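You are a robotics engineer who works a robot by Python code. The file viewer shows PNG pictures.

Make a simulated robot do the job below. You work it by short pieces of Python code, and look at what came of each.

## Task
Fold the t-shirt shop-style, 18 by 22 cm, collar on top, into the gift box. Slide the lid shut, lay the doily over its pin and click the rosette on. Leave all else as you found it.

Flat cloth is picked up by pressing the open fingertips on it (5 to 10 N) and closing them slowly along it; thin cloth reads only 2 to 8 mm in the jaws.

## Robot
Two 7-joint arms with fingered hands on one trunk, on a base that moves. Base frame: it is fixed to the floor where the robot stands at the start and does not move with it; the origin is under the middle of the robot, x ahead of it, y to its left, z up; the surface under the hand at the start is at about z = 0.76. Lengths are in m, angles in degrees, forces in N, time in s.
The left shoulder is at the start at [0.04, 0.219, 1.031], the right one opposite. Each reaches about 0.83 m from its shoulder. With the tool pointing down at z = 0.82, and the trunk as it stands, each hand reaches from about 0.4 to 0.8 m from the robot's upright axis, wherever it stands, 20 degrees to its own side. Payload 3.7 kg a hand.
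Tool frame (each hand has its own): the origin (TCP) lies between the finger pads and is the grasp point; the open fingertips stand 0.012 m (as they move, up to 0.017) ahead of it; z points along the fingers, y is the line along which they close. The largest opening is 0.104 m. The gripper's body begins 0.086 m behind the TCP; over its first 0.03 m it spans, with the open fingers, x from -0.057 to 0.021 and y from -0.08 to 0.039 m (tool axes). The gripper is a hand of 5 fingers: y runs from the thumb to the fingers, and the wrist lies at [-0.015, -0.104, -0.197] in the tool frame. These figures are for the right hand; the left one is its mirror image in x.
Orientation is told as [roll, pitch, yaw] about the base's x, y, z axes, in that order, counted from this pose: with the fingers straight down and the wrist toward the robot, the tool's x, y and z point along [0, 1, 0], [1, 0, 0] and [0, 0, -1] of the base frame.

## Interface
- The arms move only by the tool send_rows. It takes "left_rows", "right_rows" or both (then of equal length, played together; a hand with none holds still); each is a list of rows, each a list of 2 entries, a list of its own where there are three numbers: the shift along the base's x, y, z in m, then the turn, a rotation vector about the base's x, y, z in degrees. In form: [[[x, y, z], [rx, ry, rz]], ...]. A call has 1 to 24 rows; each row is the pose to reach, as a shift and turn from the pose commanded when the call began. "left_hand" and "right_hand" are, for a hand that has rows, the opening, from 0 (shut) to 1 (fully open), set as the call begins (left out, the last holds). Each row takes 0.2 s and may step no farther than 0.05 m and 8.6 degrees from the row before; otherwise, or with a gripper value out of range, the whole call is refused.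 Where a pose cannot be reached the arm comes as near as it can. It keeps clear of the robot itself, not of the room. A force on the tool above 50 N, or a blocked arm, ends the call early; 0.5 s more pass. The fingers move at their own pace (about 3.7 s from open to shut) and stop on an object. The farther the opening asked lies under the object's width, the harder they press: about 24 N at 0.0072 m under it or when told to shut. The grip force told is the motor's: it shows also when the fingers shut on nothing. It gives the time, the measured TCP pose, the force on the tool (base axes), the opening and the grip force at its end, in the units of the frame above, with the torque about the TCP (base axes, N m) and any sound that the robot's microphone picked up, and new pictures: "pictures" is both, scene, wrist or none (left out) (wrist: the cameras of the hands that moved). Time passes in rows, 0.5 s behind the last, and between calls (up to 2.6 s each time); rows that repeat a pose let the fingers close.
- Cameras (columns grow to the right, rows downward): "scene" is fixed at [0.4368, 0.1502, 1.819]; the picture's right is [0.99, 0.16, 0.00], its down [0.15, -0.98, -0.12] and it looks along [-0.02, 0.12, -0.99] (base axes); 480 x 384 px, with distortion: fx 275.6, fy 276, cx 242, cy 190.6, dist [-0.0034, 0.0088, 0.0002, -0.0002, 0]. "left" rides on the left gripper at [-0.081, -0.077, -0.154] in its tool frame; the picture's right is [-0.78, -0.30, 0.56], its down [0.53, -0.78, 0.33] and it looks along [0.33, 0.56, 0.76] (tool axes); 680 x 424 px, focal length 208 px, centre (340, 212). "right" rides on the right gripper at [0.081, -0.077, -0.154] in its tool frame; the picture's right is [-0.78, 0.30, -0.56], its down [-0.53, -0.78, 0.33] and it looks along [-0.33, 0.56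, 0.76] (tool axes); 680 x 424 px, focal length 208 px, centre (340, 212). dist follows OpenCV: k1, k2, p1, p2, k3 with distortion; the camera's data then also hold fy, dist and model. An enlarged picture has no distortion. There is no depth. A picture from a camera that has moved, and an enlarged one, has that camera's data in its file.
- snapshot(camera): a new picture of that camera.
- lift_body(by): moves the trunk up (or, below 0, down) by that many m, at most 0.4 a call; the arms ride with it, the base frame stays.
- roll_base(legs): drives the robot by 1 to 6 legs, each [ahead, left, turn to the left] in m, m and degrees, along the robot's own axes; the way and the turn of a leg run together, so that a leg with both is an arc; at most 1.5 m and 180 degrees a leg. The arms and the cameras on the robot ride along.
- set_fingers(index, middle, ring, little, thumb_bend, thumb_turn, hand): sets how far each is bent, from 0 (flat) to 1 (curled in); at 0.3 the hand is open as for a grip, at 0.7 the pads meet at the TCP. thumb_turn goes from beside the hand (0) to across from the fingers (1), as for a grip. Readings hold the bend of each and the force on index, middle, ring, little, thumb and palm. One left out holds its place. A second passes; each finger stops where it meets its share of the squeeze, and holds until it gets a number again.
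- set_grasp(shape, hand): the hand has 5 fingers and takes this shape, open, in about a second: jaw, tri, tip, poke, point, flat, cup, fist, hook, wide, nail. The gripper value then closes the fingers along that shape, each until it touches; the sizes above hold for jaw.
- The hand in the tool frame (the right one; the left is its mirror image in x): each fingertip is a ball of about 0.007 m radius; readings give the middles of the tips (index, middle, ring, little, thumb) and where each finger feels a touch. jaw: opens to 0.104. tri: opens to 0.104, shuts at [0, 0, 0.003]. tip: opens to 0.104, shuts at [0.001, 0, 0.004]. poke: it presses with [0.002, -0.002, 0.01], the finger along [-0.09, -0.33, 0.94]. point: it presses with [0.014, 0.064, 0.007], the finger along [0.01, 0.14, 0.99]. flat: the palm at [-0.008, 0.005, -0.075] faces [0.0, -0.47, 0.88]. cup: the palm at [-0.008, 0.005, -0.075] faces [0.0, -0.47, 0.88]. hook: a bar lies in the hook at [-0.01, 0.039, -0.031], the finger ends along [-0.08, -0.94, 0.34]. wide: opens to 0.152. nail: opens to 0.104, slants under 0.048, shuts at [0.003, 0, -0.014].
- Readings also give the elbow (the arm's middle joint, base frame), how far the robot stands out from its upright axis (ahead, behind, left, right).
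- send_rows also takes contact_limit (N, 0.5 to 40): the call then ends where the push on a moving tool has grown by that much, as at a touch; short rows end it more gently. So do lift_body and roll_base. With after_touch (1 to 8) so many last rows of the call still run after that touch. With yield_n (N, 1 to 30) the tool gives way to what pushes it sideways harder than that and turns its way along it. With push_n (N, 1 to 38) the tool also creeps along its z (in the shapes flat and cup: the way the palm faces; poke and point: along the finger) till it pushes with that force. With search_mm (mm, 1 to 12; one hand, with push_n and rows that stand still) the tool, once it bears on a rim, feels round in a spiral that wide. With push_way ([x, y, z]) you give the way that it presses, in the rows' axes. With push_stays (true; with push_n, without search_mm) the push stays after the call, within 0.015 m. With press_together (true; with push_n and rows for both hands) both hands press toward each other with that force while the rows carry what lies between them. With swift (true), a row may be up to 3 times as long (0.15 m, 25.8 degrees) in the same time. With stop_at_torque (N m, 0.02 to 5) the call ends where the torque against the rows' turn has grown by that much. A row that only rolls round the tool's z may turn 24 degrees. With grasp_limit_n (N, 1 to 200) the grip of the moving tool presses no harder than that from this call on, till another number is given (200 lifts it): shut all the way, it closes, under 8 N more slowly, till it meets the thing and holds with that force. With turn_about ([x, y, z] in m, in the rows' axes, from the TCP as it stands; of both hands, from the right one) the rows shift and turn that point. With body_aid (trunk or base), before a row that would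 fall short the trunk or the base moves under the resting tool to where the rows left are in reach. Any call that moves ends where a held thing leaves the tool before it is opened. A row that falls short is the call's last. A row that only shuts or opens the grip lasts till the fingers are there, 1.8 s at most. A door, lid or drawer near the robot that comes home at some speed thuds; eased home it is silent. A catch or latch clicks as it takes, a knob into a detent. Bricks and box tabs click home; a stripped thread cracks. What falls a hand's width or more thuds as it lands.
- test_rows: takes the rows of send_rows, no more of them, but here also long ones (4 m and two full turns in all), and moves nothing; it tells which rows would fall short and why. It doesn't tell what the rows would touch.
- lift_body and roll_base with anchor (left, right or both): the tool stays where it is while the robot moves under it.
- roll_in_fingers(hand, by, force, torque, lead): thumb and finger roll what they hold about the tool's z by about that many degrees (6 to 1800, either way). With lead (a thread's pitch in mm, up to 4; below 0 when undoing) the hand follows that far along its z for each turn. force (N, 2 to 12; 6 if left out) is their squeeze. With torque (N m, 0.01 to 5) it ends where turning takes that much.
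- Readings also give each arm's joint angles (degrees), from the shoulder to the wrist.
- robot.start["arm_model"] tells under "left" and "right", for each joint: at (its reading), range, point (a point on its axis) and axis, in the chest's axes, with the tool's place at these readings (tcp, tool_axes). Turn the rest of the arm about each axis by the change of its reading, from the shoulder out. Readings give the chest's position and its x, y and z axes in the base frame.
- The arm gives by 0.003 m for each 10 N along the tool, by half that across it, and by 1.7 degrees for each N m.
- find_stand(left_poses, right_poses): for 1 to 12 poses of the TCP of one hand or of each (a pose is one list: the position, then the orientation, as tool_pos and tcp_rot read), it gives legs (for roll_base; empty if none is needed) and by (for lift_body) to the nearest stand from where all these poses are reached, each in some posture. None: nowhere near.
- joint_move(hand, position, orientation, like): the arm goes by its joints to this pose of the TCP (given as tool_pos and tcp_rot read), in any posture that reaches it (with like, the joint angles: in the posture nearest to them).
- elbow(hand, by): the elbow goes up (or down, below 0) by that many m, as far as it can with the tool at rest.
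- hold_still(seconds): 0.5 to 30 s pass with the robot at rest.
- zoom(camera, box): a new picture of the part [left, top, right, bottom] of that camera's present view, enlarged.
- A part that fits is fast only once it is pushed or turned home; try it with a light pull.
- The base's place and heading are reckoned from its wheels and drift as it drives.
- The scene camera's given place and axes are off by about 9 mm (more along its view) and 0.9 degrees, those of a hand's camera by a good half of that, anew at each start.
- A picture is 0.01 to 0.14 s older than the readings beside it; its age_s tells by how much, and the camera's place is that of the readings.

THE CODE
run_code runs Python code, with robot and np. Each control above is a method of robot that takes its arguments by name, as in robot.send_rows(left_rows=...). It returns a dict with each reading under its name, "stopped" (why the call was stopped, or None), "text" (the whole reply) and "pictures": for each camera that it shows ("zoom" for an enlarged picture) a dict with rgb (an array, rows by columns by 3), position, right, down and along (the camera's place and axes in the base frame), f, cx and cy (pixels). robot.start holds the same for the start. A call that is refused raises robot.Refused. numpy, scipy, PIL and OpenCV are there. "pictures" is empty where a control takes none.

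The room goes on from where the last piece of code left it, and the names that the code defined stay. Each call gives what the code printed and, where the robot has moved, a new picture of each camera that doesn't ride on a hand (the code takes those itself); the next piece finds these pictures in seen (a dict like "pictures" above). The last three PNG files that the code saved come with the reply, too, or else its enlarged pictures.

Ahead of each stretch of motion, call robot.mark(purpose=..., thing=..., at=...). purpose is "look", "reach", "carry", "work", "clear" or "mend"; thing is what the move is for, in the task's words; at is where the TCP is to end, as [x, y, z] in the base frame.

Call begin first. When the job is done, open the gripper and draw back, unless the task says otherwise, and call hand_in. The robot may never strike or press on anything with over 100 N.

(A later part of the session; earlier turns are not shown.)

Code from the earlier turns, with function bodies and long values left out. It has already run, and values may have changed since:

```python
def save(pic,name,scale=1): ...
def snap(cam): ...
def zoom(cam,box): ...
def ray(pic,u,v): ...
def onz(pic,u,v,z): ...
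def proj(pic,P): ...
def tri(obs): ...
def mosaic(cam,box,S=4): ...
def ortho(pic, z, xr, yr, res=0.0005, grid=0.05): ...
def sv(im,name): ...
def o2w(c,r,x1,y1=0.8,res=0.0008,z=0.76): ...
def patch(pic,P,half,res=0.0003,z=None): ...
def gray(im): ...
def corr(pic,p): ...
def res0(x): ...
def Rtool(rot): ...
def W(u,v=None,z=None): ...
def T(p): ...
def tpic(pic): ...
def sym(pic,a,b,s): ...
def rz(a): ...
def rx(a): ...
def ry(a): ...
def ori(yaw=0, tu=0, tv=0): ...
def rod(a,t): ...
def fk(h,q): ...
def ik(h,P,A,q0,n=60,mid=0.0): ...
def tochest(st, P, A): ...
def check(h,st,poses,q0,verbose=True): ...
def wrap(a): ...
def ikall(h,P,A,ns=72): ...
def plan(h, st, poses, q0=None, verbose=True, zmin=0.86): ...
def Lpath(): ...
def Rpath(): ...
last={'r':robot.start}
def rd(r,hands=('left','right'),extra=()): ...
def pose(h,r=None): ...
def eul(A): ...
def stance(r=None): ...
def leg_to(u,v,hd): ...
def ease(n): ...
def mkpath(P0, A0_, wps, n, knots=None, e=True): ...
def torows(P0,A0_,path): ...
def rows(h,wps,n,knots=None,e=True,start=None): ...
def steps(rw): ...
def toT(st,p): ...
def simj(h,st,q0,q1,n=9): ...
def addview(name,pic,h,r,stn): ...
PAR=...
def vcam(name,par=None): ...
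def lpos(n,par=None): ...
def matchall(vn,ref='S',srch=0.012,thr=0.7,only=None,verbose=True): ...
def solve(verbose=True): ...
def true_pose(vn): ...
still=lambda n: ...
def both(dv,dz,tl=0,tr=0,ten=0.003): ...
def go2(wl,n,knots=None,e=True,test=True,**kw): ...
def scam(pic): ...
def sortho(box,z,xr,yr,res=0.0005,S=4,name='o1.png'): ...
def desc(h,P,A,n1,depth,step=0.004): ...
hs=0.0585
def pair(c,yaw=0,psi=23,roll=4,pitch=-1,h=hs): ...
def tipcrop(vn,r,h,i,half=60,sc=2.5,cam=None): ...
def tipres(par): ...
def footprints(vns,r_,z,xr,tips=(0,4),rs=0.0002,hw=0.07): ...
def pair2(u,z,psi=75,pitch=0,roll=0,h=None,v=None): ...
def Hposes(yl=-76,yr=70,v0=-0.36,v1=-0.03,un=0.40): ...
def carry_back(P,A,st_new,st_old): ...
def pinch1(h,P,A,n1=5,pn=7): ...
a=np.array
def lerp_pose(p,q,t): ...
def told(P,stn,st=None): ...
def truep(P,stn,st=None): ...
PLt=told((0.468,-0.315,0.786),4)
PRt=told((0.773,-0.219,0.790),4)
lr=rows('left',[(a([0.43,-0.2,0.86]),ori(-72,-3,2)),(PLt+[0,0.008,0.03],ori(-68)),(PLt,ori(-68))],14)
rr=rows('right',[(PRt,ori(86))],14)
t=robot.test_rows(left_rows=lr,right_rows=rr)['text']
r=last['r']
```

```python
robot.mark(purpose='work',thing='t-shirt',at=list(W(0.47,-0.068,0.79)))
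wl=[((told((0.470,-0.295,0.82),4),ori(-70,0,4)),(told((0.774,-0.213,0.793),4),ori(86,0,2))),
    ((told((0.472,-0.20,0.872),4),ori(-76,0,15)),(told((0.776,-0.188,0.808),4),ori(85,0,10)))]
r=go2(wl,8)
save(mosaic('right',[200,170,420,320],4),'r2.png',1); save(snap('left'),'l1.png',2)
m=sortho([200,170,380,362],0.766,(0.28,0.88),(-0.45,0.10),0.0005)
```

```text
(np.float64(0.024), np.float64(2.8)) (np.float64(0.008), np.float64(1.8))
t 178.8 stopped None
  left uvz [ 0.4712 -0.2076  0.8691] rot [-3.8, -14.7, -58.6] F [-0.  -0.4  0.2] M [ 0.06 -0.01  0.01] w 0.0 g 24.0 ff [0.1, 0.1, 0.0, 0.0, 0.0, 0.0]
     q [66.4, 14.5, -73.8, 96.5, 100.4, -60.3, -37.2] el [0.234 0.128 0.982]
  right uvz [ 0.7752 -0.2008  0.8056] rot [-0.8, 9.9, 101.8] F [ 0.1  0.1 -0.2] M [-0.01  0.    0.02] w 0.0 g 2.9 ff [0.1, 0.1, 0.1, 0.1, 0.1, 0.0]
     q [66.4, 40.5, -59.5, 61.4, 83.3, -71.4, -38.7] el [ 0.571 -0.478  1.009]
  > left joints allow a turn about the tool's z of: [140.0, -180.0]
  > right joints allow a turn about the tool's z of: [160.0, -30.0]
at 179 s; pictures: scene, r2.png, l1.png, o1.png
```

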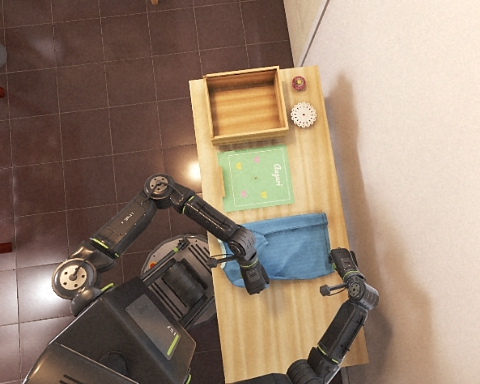

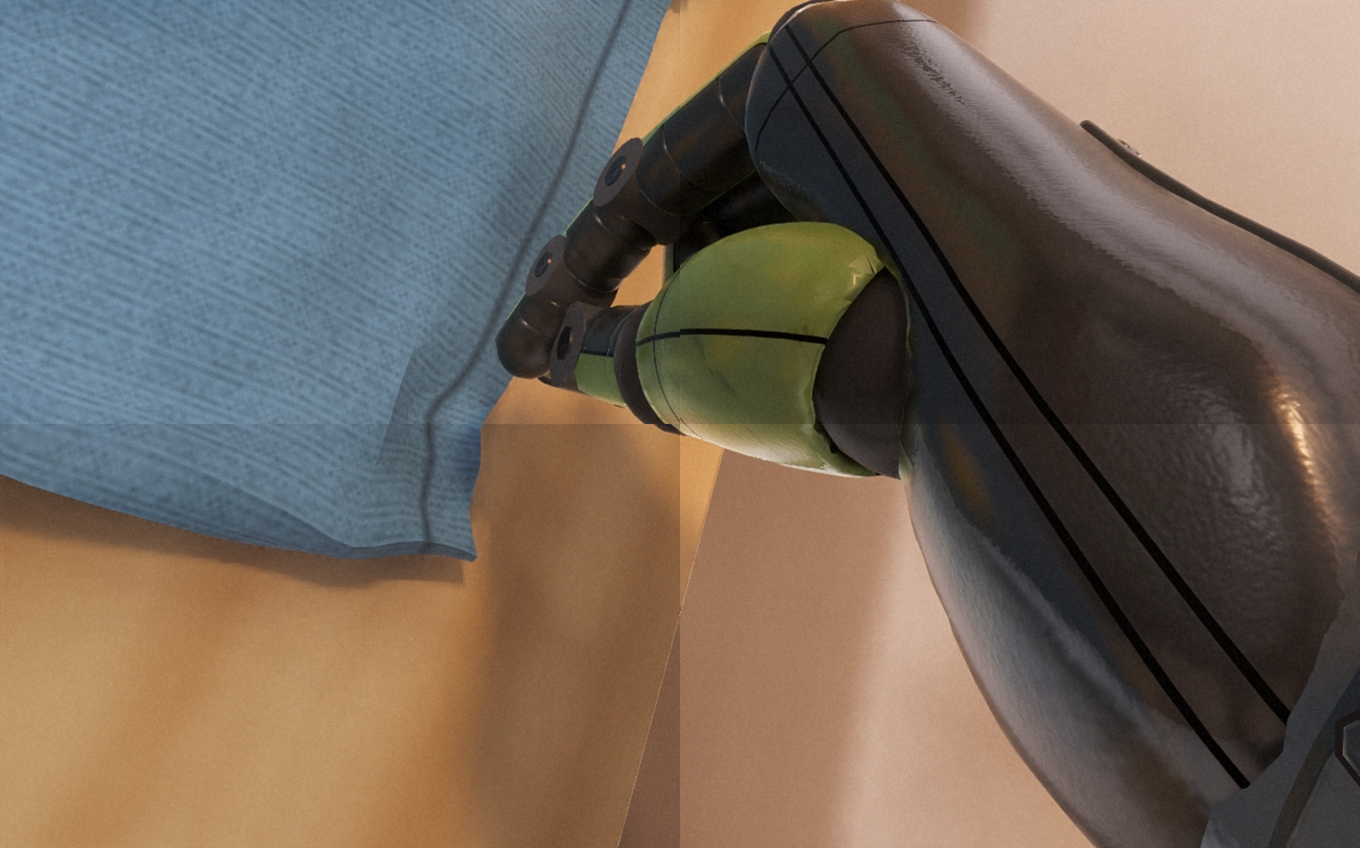

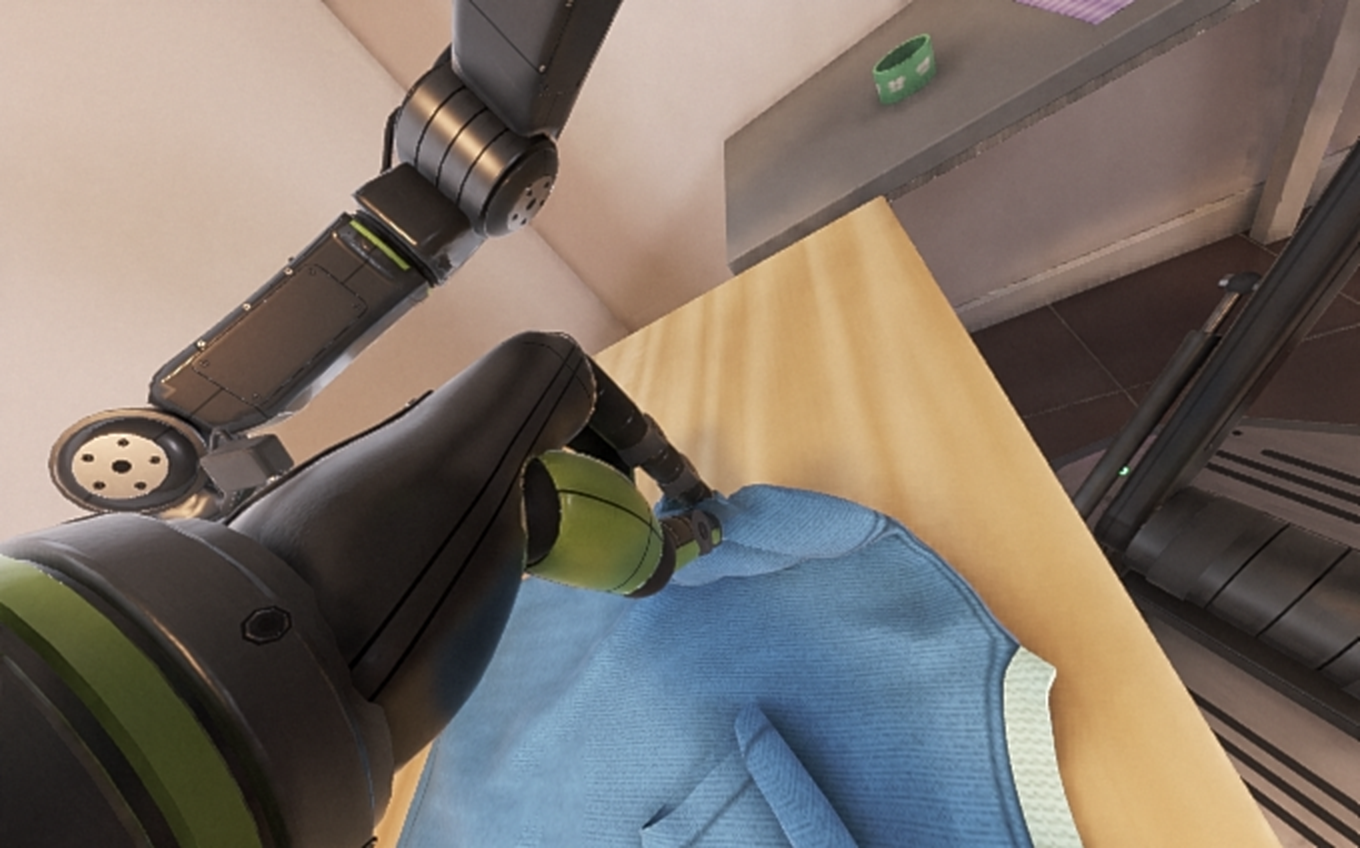

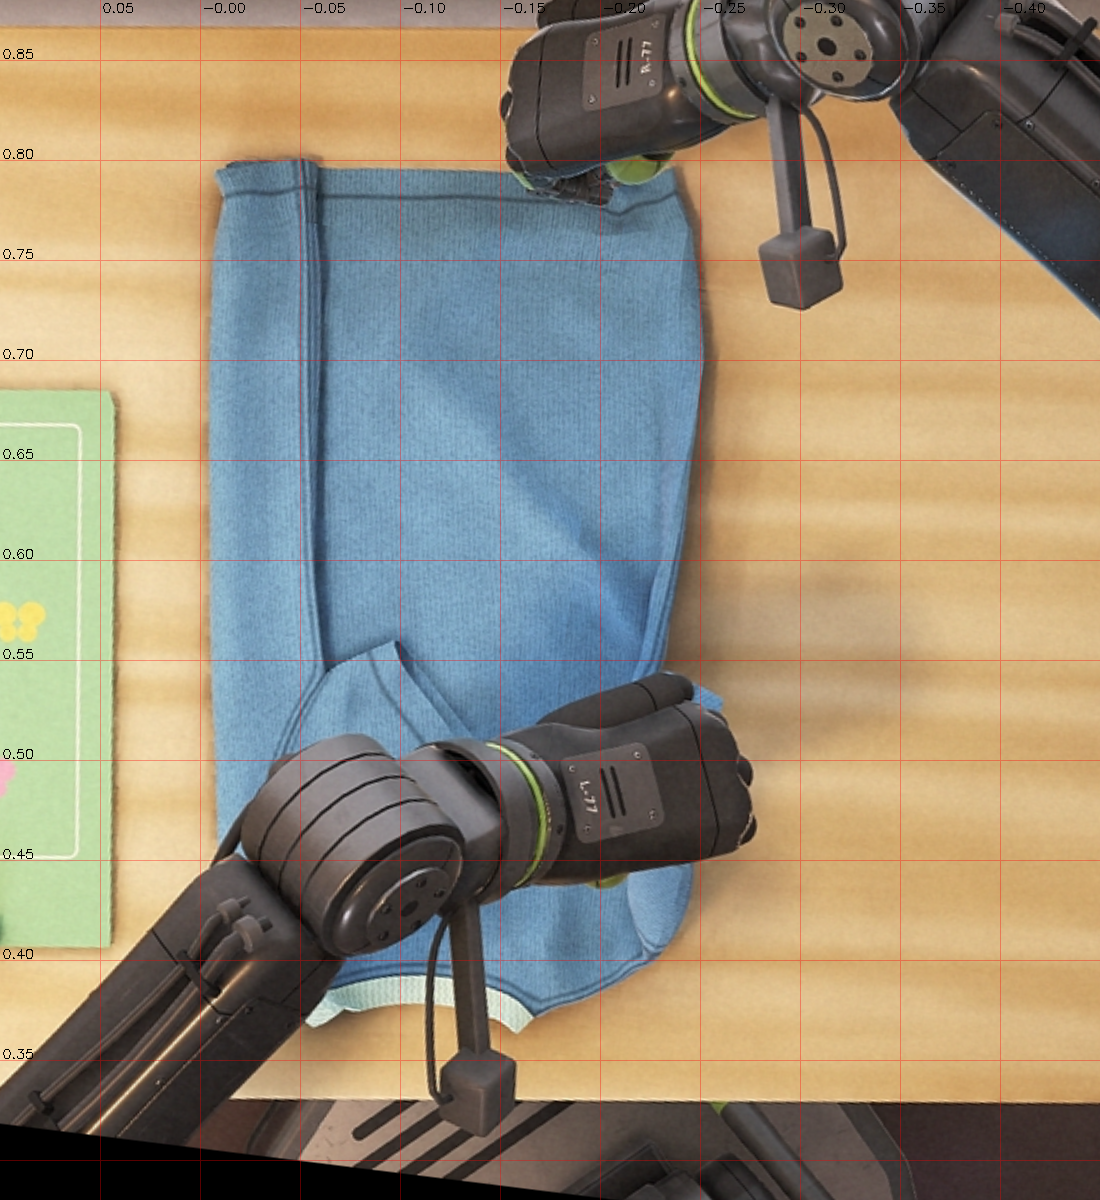

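```python
robot.mark(purpose='mend',thing='t-shirt',at=list(W(0.765,-0.225,0.776)))
r=rd(robot.set_grasp(shape='jaw',hand='right'),('right',),extra=('fingertips',))
PRt=told((0.764,-0.2245,0.795),4)
rr=rows('right',[(PRt+[0,0.006,0.014],ori(86,0,3)),(PRt,ori(86))],12)
r=rd(robot.send_rows(right_rows=rr,right_hand=0.33),('right',),extra=('fingertips',))
pr=mosaic('right',[200,150,420,340],4); addview('R4c',pr,'right',last['r'],4); PAR['e_R4c']=PAR['e_R4b'].copy()
footprints([('R4c','right')],last['r'],0.772,(0.70,0.82),tips=(0,1,2,4)); save(pr,'r2.png',1)
```

```text
t 179.9 stopped None
  right uvz [ 0.7751 -0.2009  0.8053] rot [-0.8, 9.8, 101.9] F [ 0.1 -0.1 -0.1] M [0.03 0.   0.01] w 0.095 g 0.0 ff [0.0, 0.0, 0.1, 0.1, 0.0, 0.1]
     q [66.3, 40.5, -59.5, 61.4, 83.3, -71.4, -38.7] el [ 0.571 -0.478  1.009]
     fingertips [[0.0086, 0.0586, 0.0036], [-0.0112, 0.0551, 0.0038], [-0.0281, 0.0539, 0.0011], [-0.0433, 0.046, -0.0138], [-0.0015, -0.0572, 0.003]]
t 182.7 stopped None
  right uvz [ 0.7632 -0.2373  0.7951] rot [-0.1, 0.1, 102.9] F [ 0.1 -0.1  0. ] M [ 0.01 -0.    0.01] w 0.0357 g 0.0 ff [0.0, 0.0, 0.0, 0.0, 0.0, 0.1]
     q [56.2, 50.3, -52.6, 70.6, 92.1, -64.3, -45.2] el [ 0.552 -0.54   0.992]
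     fingertips [[0.0065, 0.0239, 0.0037], [-0.0113, 0.0244, 0.0039], [-0.027, 0.0252, 0.0006], [-0.0435, 0.0271, -0.012], [-0.0002, -0.0244, 0.0026]]
  > right joints allow a turn about the tool's z of: [190.0, -50.0]
R4c [ 0.7646 -0.2246  0.7936]
at 183 s; pictures: scene, o1.png, r2.png
```

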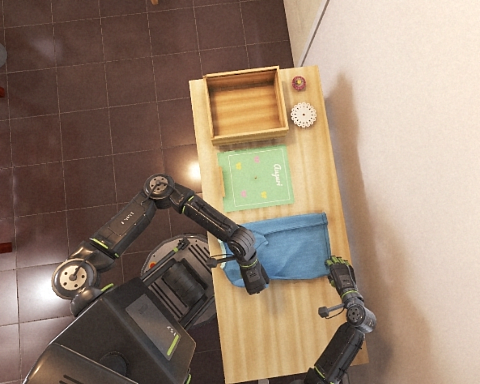

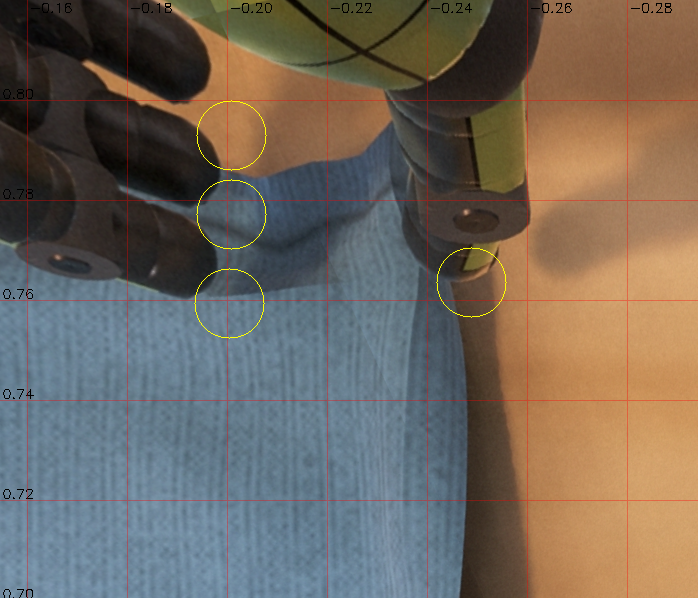

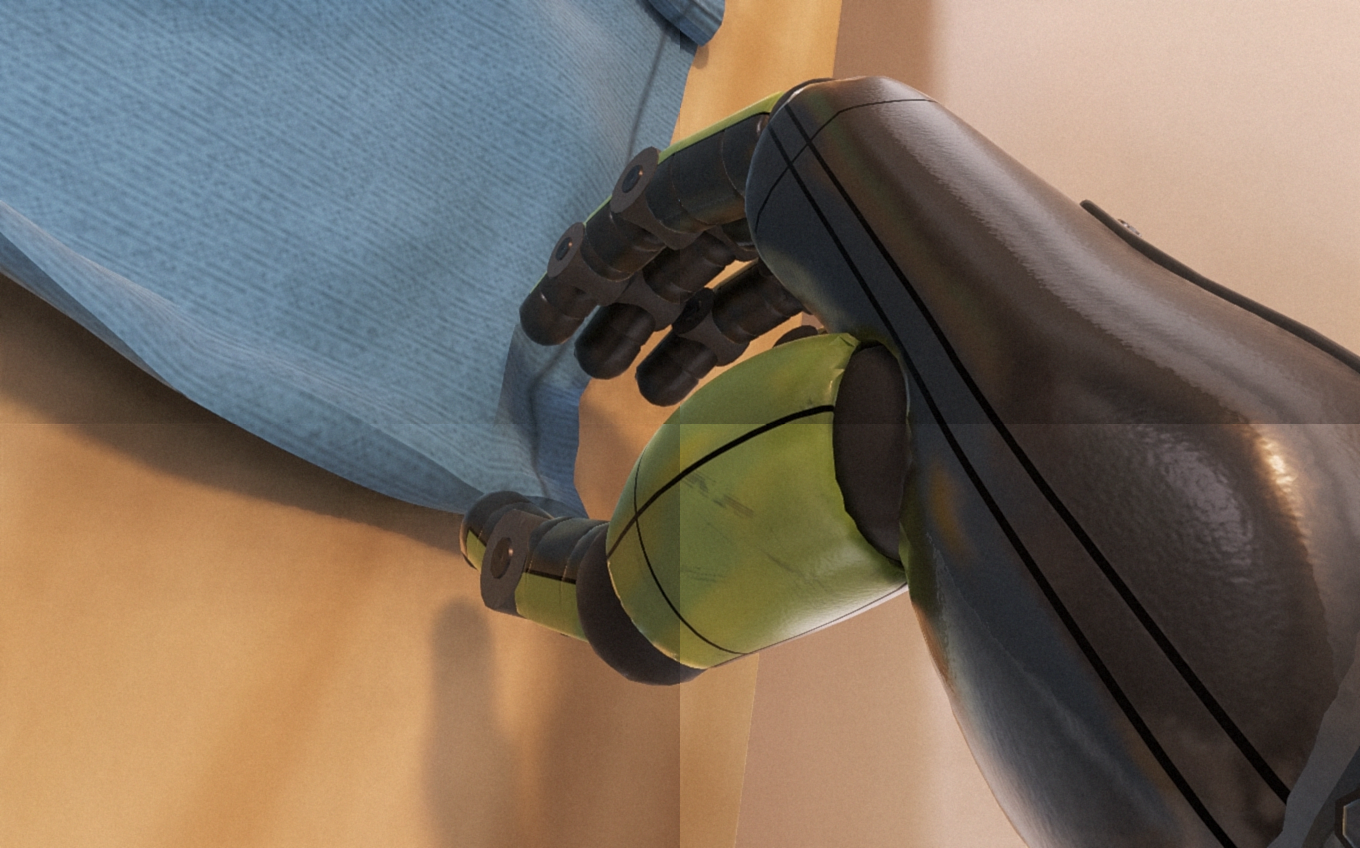

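```python
dn=[[list(W(-0.003*min(i+1,3),0,-0.004*(i+1))),[0,0,0]] for i in range(7)]
r=rd(robot.send_rows(right_rows=dn,contact_limit=4),('right',))
r=rd(robot.send_rows(right_rows=still(8),right_hand=0,push_n=6),('right',),extra=('fingertips',))
save(mosaic('right',[250,170,420,320],4),'r2.png',1)
m=sortho([200,170,380,362],0.766,(0.28,0.88),(-0.45,0.10),0.0005)
```

```text
t 184.5 stopped stopped in row 7 (right hand): the force on the tool changed by as much as was asked; the commanded pose now lies on the row's line, as far along as the tool got
  right uvz [ 0.7541 -0.2367  0.7785] rot [-0.1, 0.0, 102.9] F [ 0.1 -0.3  1.8] M [0.08 0.01 0.01] w 0.0338 g 0.0 ff [0.0, 0.0, 0.0, 0.0, 0.0, 0.0]
     q [53.6, 50.6, -52.5, 72.2, 91.5, -62.1, -44.8] el [ 0.548 -0.545  0.984]
  > right joints allow a turn about the tool's z of: [190.0, -50.0]
  > stopped in row 7 (right hand): the force on the tool changed by as much as was asked; the commanded pose now lies on the row's line, as far along as the tool got
t 187.9 stopped None
  right uvz [ 0.7538 -0.2357  0.7778] rot [-0.2, 0.0, 102.9] F [-0.5  0.7  6.4] M [-0.01  0.    0.02] w 0.0 g 24.2 ff [0.0, 0.0, 0.0, 0.1, 0.0, 0.0]
     q [53.6, 50.5, -52.5, 72.2, 91.4, -62.0, -44.9] el [ 0.547 -0.544  0.984]
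     fingertips [[0.0065, 0.001, 0.0045], [-0.0117, 0.0018, 0.0046], [-0.0268, 0.0, 0.0006], [-0.043, 0.0025, -0.0119], [-0.0009, -0.0109, 0.0043]]
  > right joints allow a turn about the tool's z of: [190.0, -50.0]
at 188 s; pictures: scene, r2.png, o1.png
```

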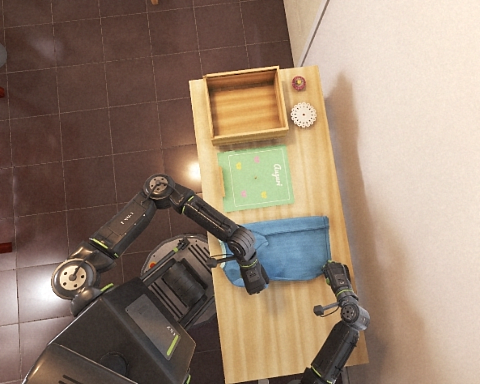

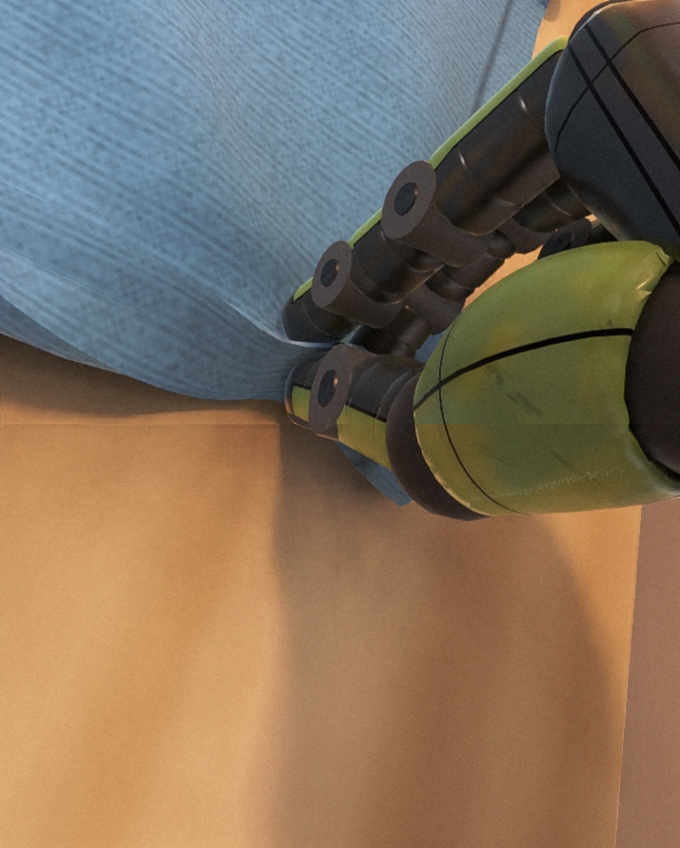

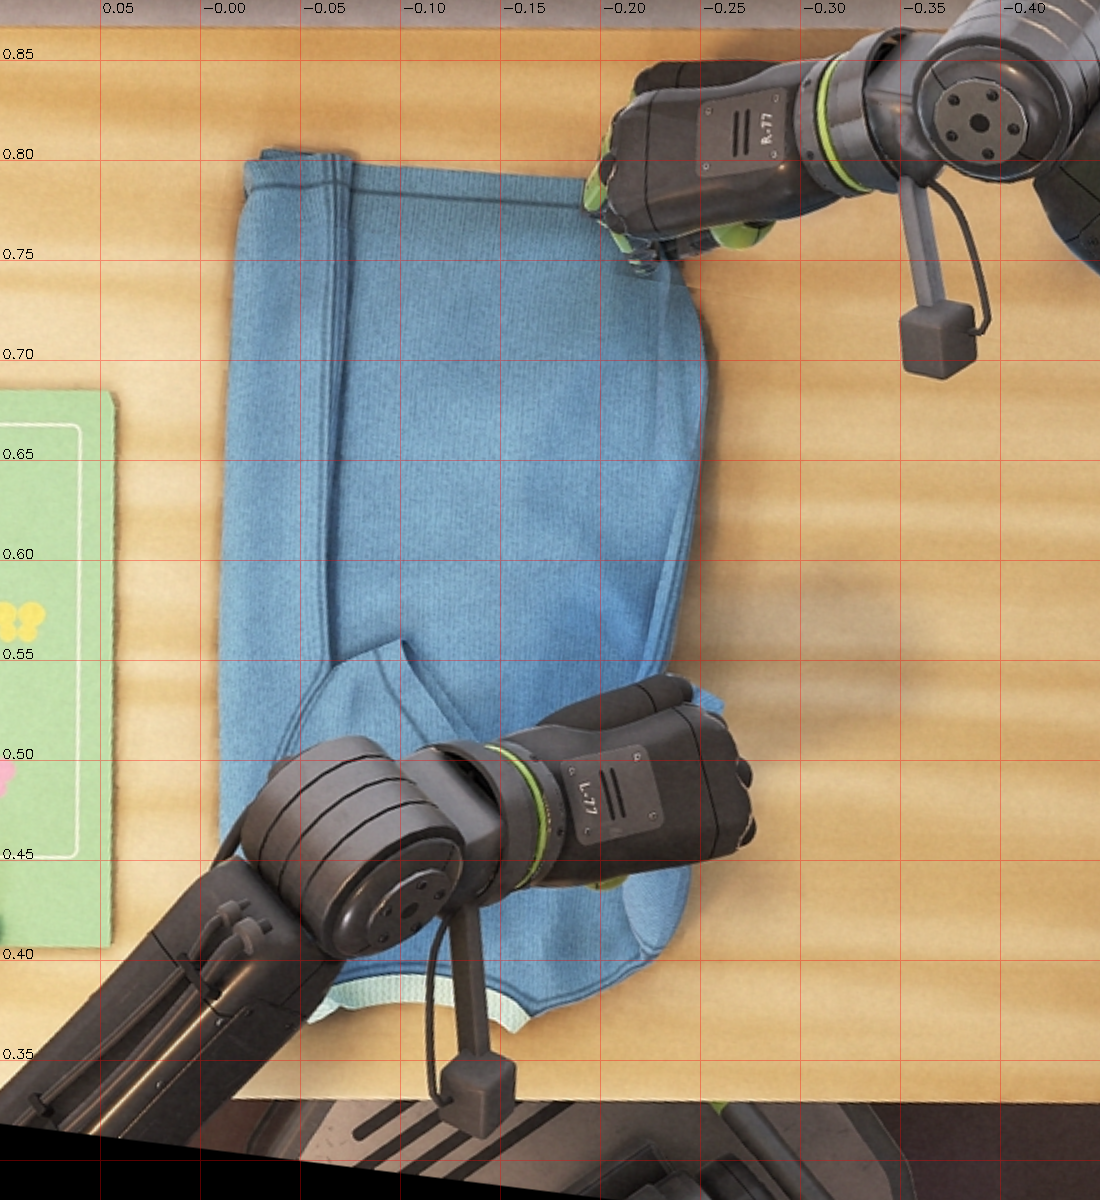

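```python
robot.mark(purpose='work',thing='t-shirt',at=list(W(0.472,-0.074,0.79)))
wl=[((told((0.472,-0.155,0.862),4),ori(-78,0,22)),(told((0.755,-0.207,0.803),4),ori(86,0,8))),
    ((told((0.472,-0.105,0.828),4),ori(-80,0,30)),(told((0.756,-0.178,0.803),4),ori(86,0,17))),
    ((told((0.472,-0.076,0.792),4),ori(-82,0,35)),(told((0.757,-0.156,0.787),4),ori(86,0,25)))]
r=go2(wl,13)
if r:
    save(snap('right'),'r1.png',2); save(snap('left'),'l1.png',2)
    m=sortho([200,170,380,362],0.768,(0.28,0.88),(-0.35,0.10),0.0005)
```

```text
(np.float64(0.015), np.float64(2.0)) (np.float64(0.008), np.float64(2.4))
t 191.0 stopped None
  left uvz [ 0.4733 -0.0837  0.7925] rot [-5.8, -34.4, -63.1] F [-0.4 -0.4  0.5] M [ 0.1  -0.03  0.07] w 0.0 g 23.9 ff [0.0, 0.0, 0.0, 0.0, 0.0, 0.0]
     q [51.4, 20.3, -61.0, 68.8, 123.6, -78.5, -83.4] el [0.179 0.131 0.919]
  right uvz [ 0.7567 -0.1699  0.7838] rot [-1.7, 24.8, 102.7] F [-0.1 -0.1  0.2] M [-0.01  0.    0.  ] w 0.0 g 23.5 ff [0.0, 0.1, 0.1, 0.0, 0.0, 0.0]
     q [70.9, 27.9, -66.0, 51.3, 73.2, -79.4, -34.0] el [ 0.571 -0.406  1.014]
  > left joints allow a turn about the tool's z of: [100.0, -60.0]
  > right joints allow a turn about the tool's z of: [130.0, -20.0]
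at 191 s; pictures: scene, r1.png, l1.png, o1.png
```

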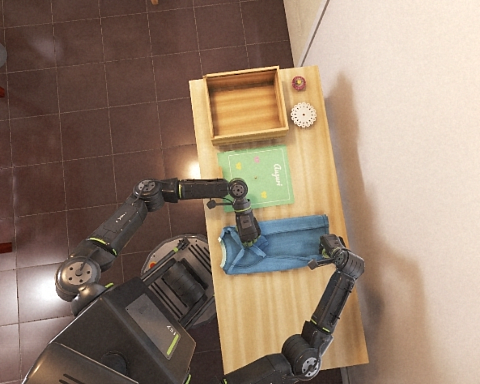

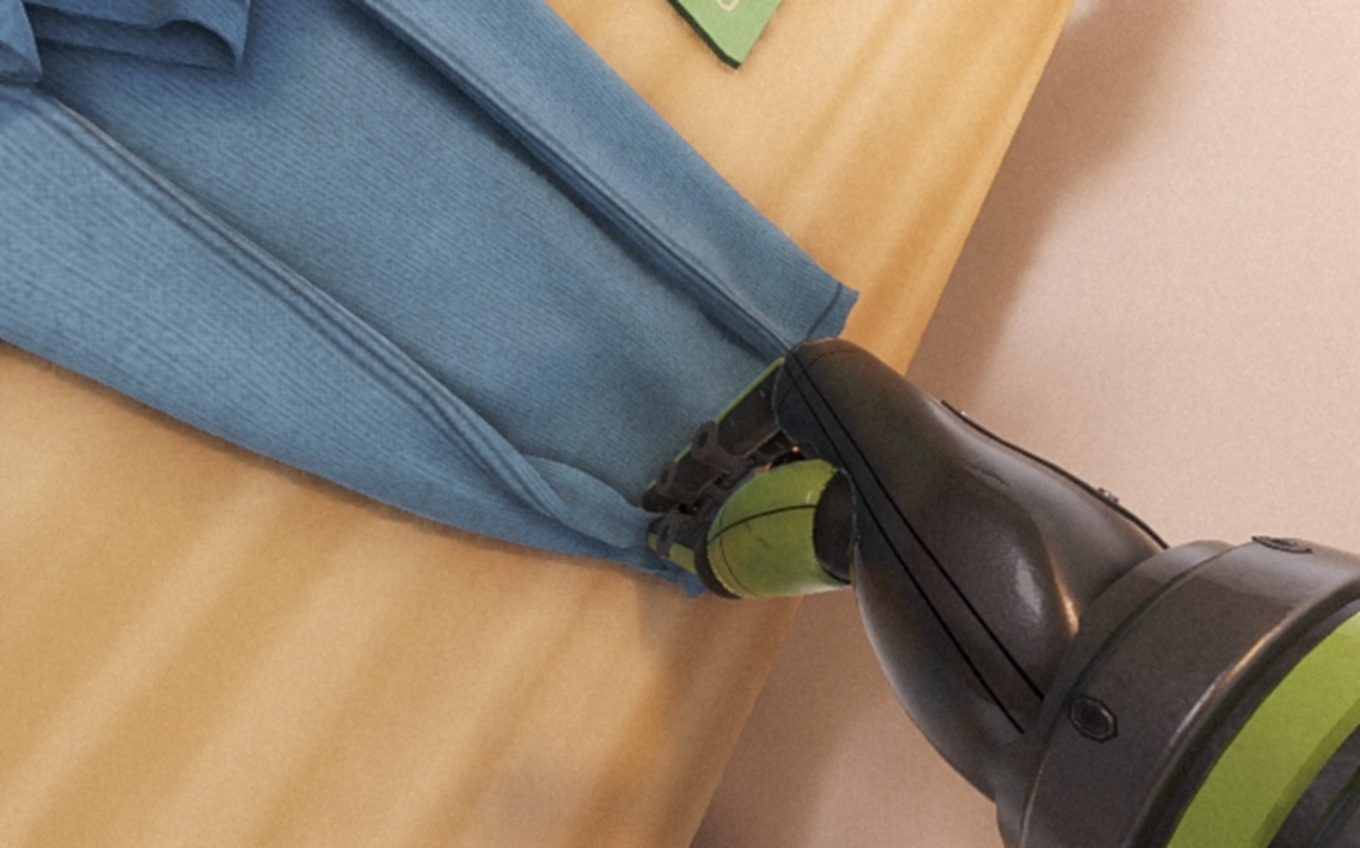

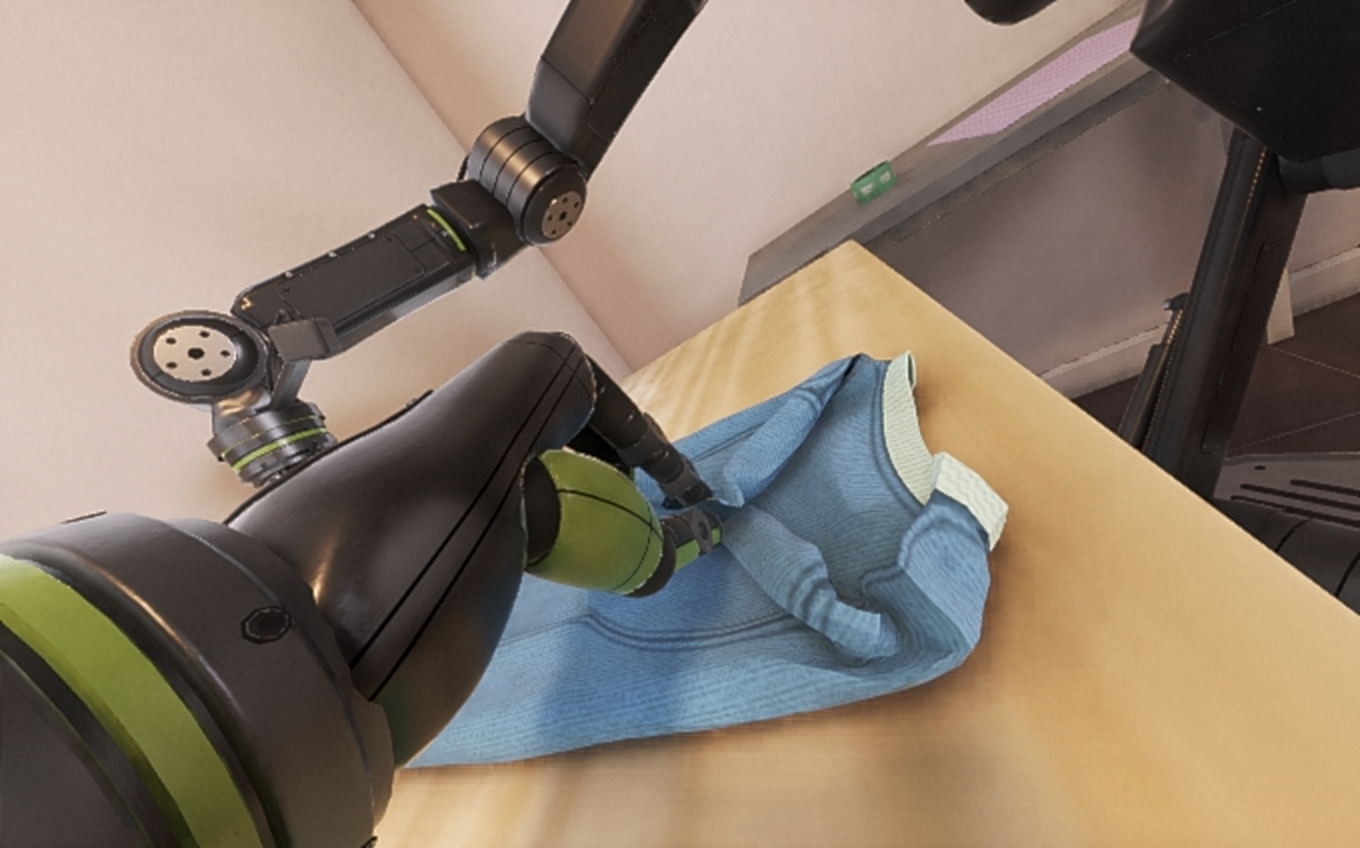

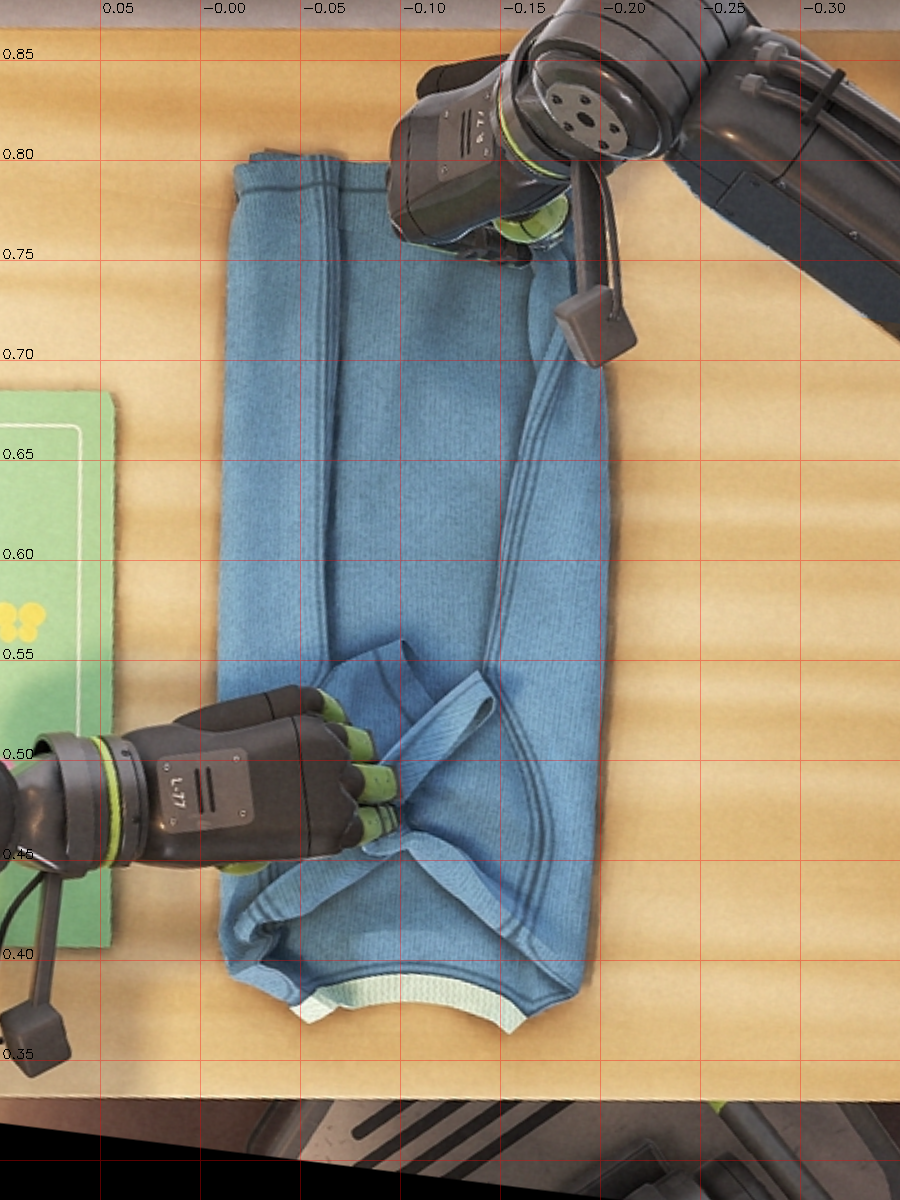

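```python
wl=[((told((0.468,-0.052,0.792),4),ori(-82,0,37)),(told((0.760,-0.134,0.788),4),ori(86,0,30)))]
r=go2(wl,4)
if r:
    save(snap('right'),'r1.png',2)
    m=sortho([200,170,380,362],0.770,(0.28,0.88),(-0.35,0.10),0.0005)
```

```text
(np.float64(0.007), np.float64(0.6)) (np.float64(0.007), np.float64(1.5))
t 192.4 stopped None
  left uvz [ 0.4695 -0.0588  0.7917] rot [-5.7, -36.5, -63.2] F [-0.4 -0.5  0.6] M [ 0.11 -0.02  0.05] w 0.0 g 24.1 ff [0.0, 0.0, 0.0, 0.0, 0.1, 0.1]
     q [51.0, 21.1, -58.9, 64.7, 125.7, -82.7, -87.1] el [0.176 0.134 0.919]
  right uvz [ 0.7606 -0.1465  0.7886] rot [-2.4, 30.1, 102.3] F [ 0.  -0.2  0. ] M [ 0.03  0.02 -0.01] w 0.0 g 24.3 ff [0.0, 0.0, 0.1, 0.0, 0.1, 0.0]
     q [75.1, 18.3, -68.5, 37.4, 70.7, -81.7, -36.9] el [ 0.563 -0.352  1.029]
  > left joints allow a turn about the tool's z of: [90.0, -70.0]
  > right joints allow a turn about the tool's z of: [110.0, -10.0]
at 192 s; pictures: scene, r1.png, o1.png
```

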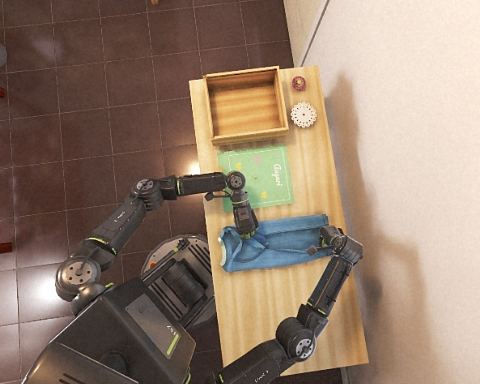

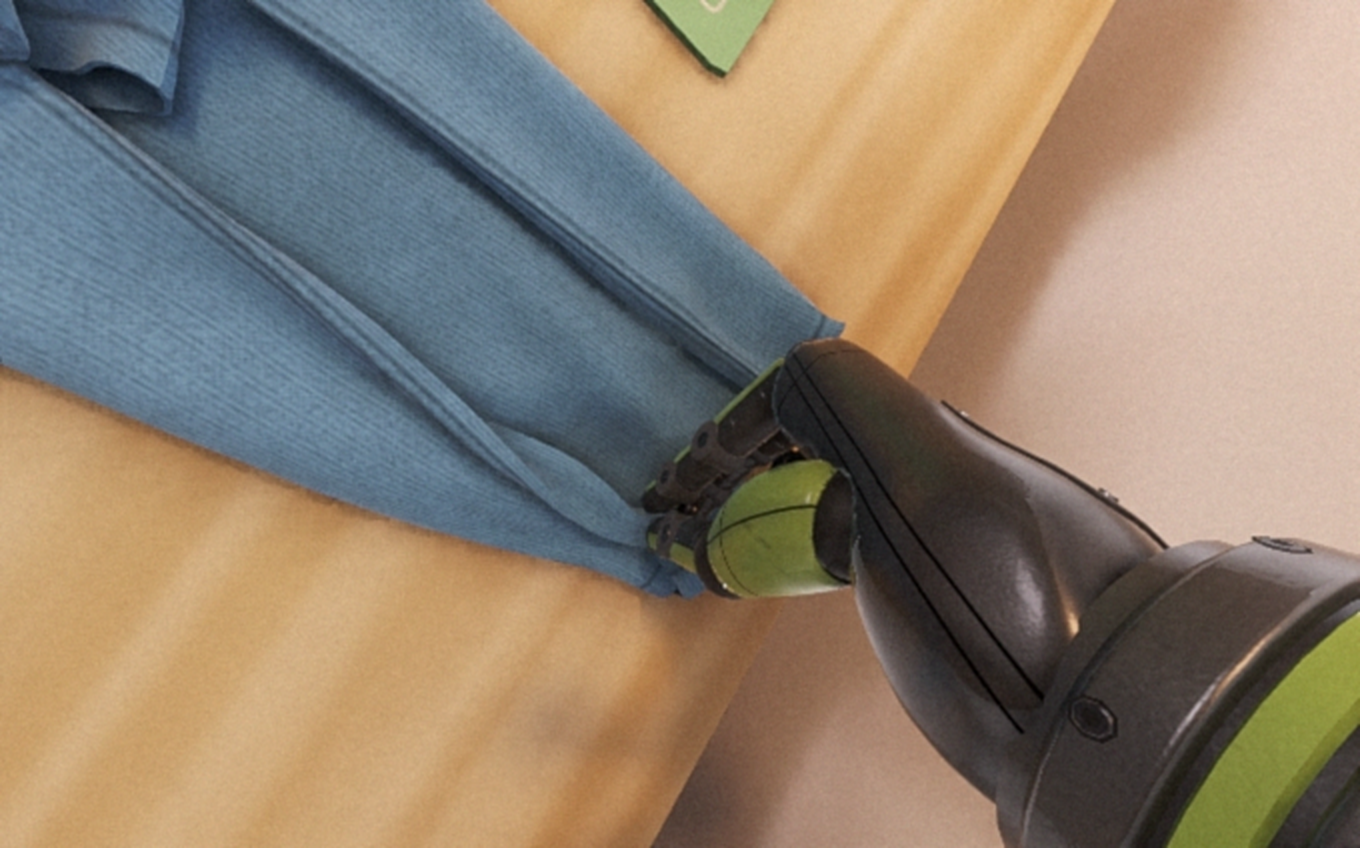

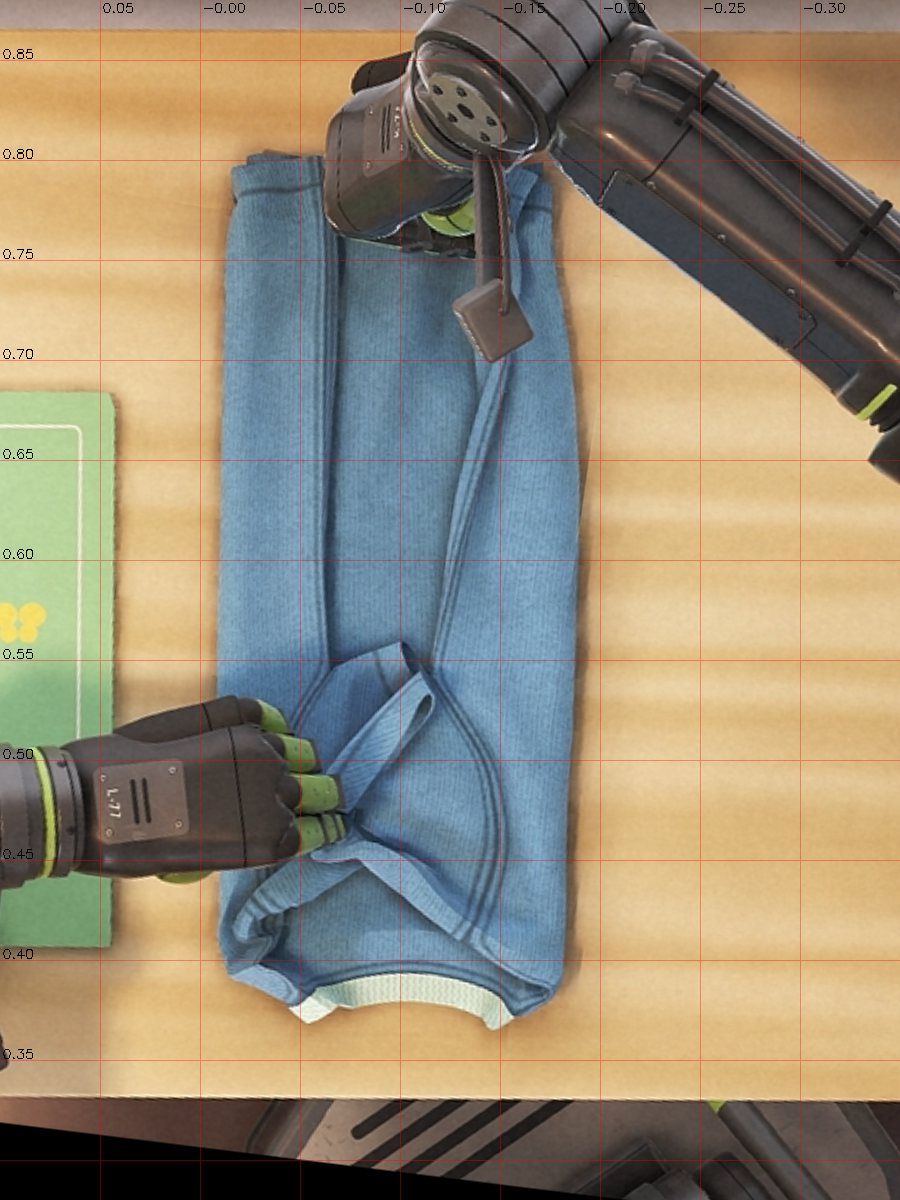

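```python
print(hs)
vc=-0.098
qL=np.array(last['r']['left_joint angles']); qR=np.array(last['r']['right_joint angles'])
for su in (0.15,0.18):
    st=(su,vc,0,1.10); print('--',st)
    seq=[pair((0.765,vc,0.87),0,25,4,-1,0.058),pair((0.785,vc,0.776),0,25,4,-1,0.058),pair((0.68,vc,0.93),0,25,4,-12,0.058)]
    plan('left',st,[s[0] for s in seq]); plan('right',st,[s[1] for s in seq])
    st=(su-0.18,vc,0,1.10); print('--',st)
    seq=[pair((0.50,vc,0.93),0,25,4,-12,0.058),pair((0.40,vc,0.80),0,25,4,-35,0.058),pair((0.40,vc,0.785),0,32,4,-10,0.066),pair((0.45,vc,1.12),0,32,4,0,0.066)]
    plan('left',st,[s[0] for s in seq]); plan('right',st,[s[1] for s in seq])
```

```text
0.0585
-- (0.15, -0.098, 0, 1.1)
l [ 0.765 -0.04   0.87 ] [ 75  27 -74  80  60 -60  30] mg 49 el [0.47 0.24 1.03] wr_ch [ 0.52  0.13 -0.04]
l [ 0.785 -0.04   0.776] [ 67  22 -75  68  56 -49  25] mg 44 el [0.47 0.22 0.99] wr_ch [ 0.54  0.13 -0.13]
l [ 0.68 -0.04  0.93] [ 71  36 -66 112  43 -72  47] mg 31 el [0.44 0.29 1.02] wr_ch [0.4  0.13 0.  ]
r [ 0.765 -0.156  0.87 ] [ 75  26 -74  80  59 -60  30] mg 49 el [ 0.47 -0.44  1.03] wr_ch [ 0.52 -0.13 -0.04]
r [ 0.785 -0.156  0.776] [ 67  21 -75  68  55 -49  25] mg 44 el [ 0.47 -0.42  0.99] wr_ch [ 0.54 -0.13 -0.13]
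r [ 0.68  -0.156  0.93 ] [ 71  35 -66 112  43 -73  47] mg 32 el [ 0.45 -0.49  1.02] wr_ch [ 0.4  -0.13  0.  ]
-- (-0.03, -0.098, 0, 1.1)
l [ 0.5  -0.04  0.93] [ 62  32 -56 112  40 -78  40] mg 31 el [0.26 0.27 0.98] wr_ch [0.4  0.13 0.  ]
l [ 0.4  -0.04  0.8 ] [ 32  41 -74 129 -24 -66  63] mg 14 el [0.15 0.31 0.89] wr_ch [ 0.24  0.12 -0.19]
l [ 0.4   -0.032  0.785] [ 50  45 -76 125  22 -62  52] mg 19 el [0.2  0.33 0.95] wr_ch [ 0.32  0.15 -0.14]
l [ 0.45  -0.032  1.12 ] [101  34 -63 100  85 -87  36] mg 28 el [0.27 0.28 1.16] wr_ch [0.4  0.15 0.21]
r [ 0.5   -0.156  0.93 ] [ 62  31 -56 112  39 -79  40] mg 32 el [ 0.26 -0.47  0.98] wr_ch [ 0.4  -0.13  0.  ]
r [ 0.4   -0.156  0.8  ] [ 32  40 -74 129 -25 -67  63] mg 14 el [ 0.15 -0.51  0.89] wr_ch [ 0.24 -0.12 -0.19]
r [ 0.4   -0.164  0.785] [ 51  44 -76 125  22 -63  52] mg 19 el [ 0.2  -0.52  0.95] wr_ch [ 0.32 -0.15 -0.14]
r [ 0.45  -0.164  1.12 ] [101  34 -63 100  84 -87  36] mg 27 el [ 0.28 -0.48  1.16] wr_ch [ 0.4  -0.15  0.21]
-- (0.18, -0.098, 0, 1.1)
l [ 0.765 -0.04   0.87 ] [ 78  31 -79  89  59 -59  38] mg 53 el [0.5  0.26 1.04] wr_ch [ 0.49  0.13 -0.04]
l [ 0.785 -0.04   0.776] [ 69  27 -81  78  54 -49  34] mg 49 el [0.49 0.24 1.  ] wr_ch [ 0.51  0.13 -0.13]
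l [ 0.68 -0.04  0.93] [ 74  39 -72 119  43 -73  54] mg 25 el [0.47 0.3  1.04] wr_ch [0.37 0.13 0.  ]
r [ 0.765 -0.156  0.87 ] [ 78  30 -79  89  59 -60  38] mg 53 el [ 0.5  -0.46  1.04] wr_ch [ 0.49 -0.13 -0.04]
r [ 0.785 -0.156  0.776] [ 69  26 -81  78  53 -50  34] mg 49 el [ 0.49 -0.44  1.  ] wr_ch [ 0.51 -0.13 -0.13]
r [ 0.68  -0.156  0.93 ] [ 74  38 -72 119  43 -74  54] mg 25 el [ 0.47 -0.5   1.04] wr_ch [ 0.37 -0.13  0.  ]
-- (0.0, -0.098, 0, 1.1)
l [ 0.5  -0.04  0.93] [ 65  36 -60 119  40 -79  47] mg 25 el [0.29 0.29 1.  ] wr_ch [0.37 0.13 0.  ]
l [ 0.4  -0.04  0.8 ] [ 34  42 -82 134 -29 -72  67] mg 10 el [0.18 0.32 0.9 ] wr_ch [ 0.21  0.12 -0.19]
l [ 0.4   -0.032  0.785] [ 54  47 -83 130  18 -64  59] mg 13 el [0.23 0.34 0.97] wr_ch [ 0.29  0.15 -0.14]
l [ 0.45  -0.032  1.12 ] [101  36 -62 106  86 -88  41] mg 26 el [0.3  0.29 1.16] wr_ch [0.37 0.15 0.21]
r [ 0.5   -0.156  0.93 ] [ 65  35 -60 119  40 -80  47] mg 25 el [ 0.29 -0.49  0.99] wr_ch [ 0.37 -0.13  0.  ]
r [ 0.4   -0.156  0.8  ] [ 35  41 -82 133 -29 -73  67] mg 10 el [ 0.19 -0.51  0.89] wr_ch [ 0.21 -0.12 -0.19]
r [ 0.4   -0.164  0.785] [ 54  46 -83 130  18 -64  60] mg 13 el [ 0.23 -0.53  0.96] wr_ch [ 0.29 -0.15 -0.14]
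r [ 0.45  -0.164  1.12 ] [101  35 -62 106  85 -89  41] mg 26 el [ 0.3  -0.49  1.16] wr_ch [ 0.37 -0.15  0.21]
at 192 s; pictures: none, as the robot has not moved
```

```python
st0=stance(); stF=(0.15,vc-0.004,-1.0,1.10)
PL,AL=pose('left'); PR,AR=pose('right')
Lh,Rh=pair((0.74,vc,0.885),0,28,5,-1,0.066)
Lp=carry_back(*Lh,stF,st0); Rp=carry_back(*Rh,stF,st0); print(Lp[0],Rp[0])
lw=[(PL-0.045*AL[:,2],AL),(a([0.51,0.05,0.88]),ori(-45,0,18)),Lp]
rw=[(PR-0.04*AR[:,2],AR),(a([0.725,-0.075,0.875]),ori(75,0,12)),Rp]
lr=still(2)+rows('left',lw,19,knots=[0,0.2,0.58,1]); rr=still(2)+rows('right',rw,19,knots=[0,0.2,0.58,1]); print(steps(lr),steps(rr))
t=robot.test_rows(left_rows=lr,right_rows=rr)['text']; print(t[:400])
```

```text
[0.5651 0.1064 0.885 ] [ 0.6395 -0.0026  0.885 ]
(np.float64(0.02), np.float64(9.4)) (np.float64(0.015), np.float64(4.8))
every row is in reach
left fingertips at the last pose, as now bent (base frame): [[0.513, 0.264, 0.881], [0.5, 0.274, 0.943], [0.491, 0.289, 0.948], [0.484, 0.3, 0.951], [0.5, 0.261, 0.881]]
right fingertips at the last pose, as now bent (base frame): [[0.605, 0.186, 0.881], [0.623, 0.184, 0.88], [0.639, 0.179, 0.882], [0.656, 0.177, 0.893], [0.611, 0.174, 0.88]]
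at 192 s; pictures: scene
```

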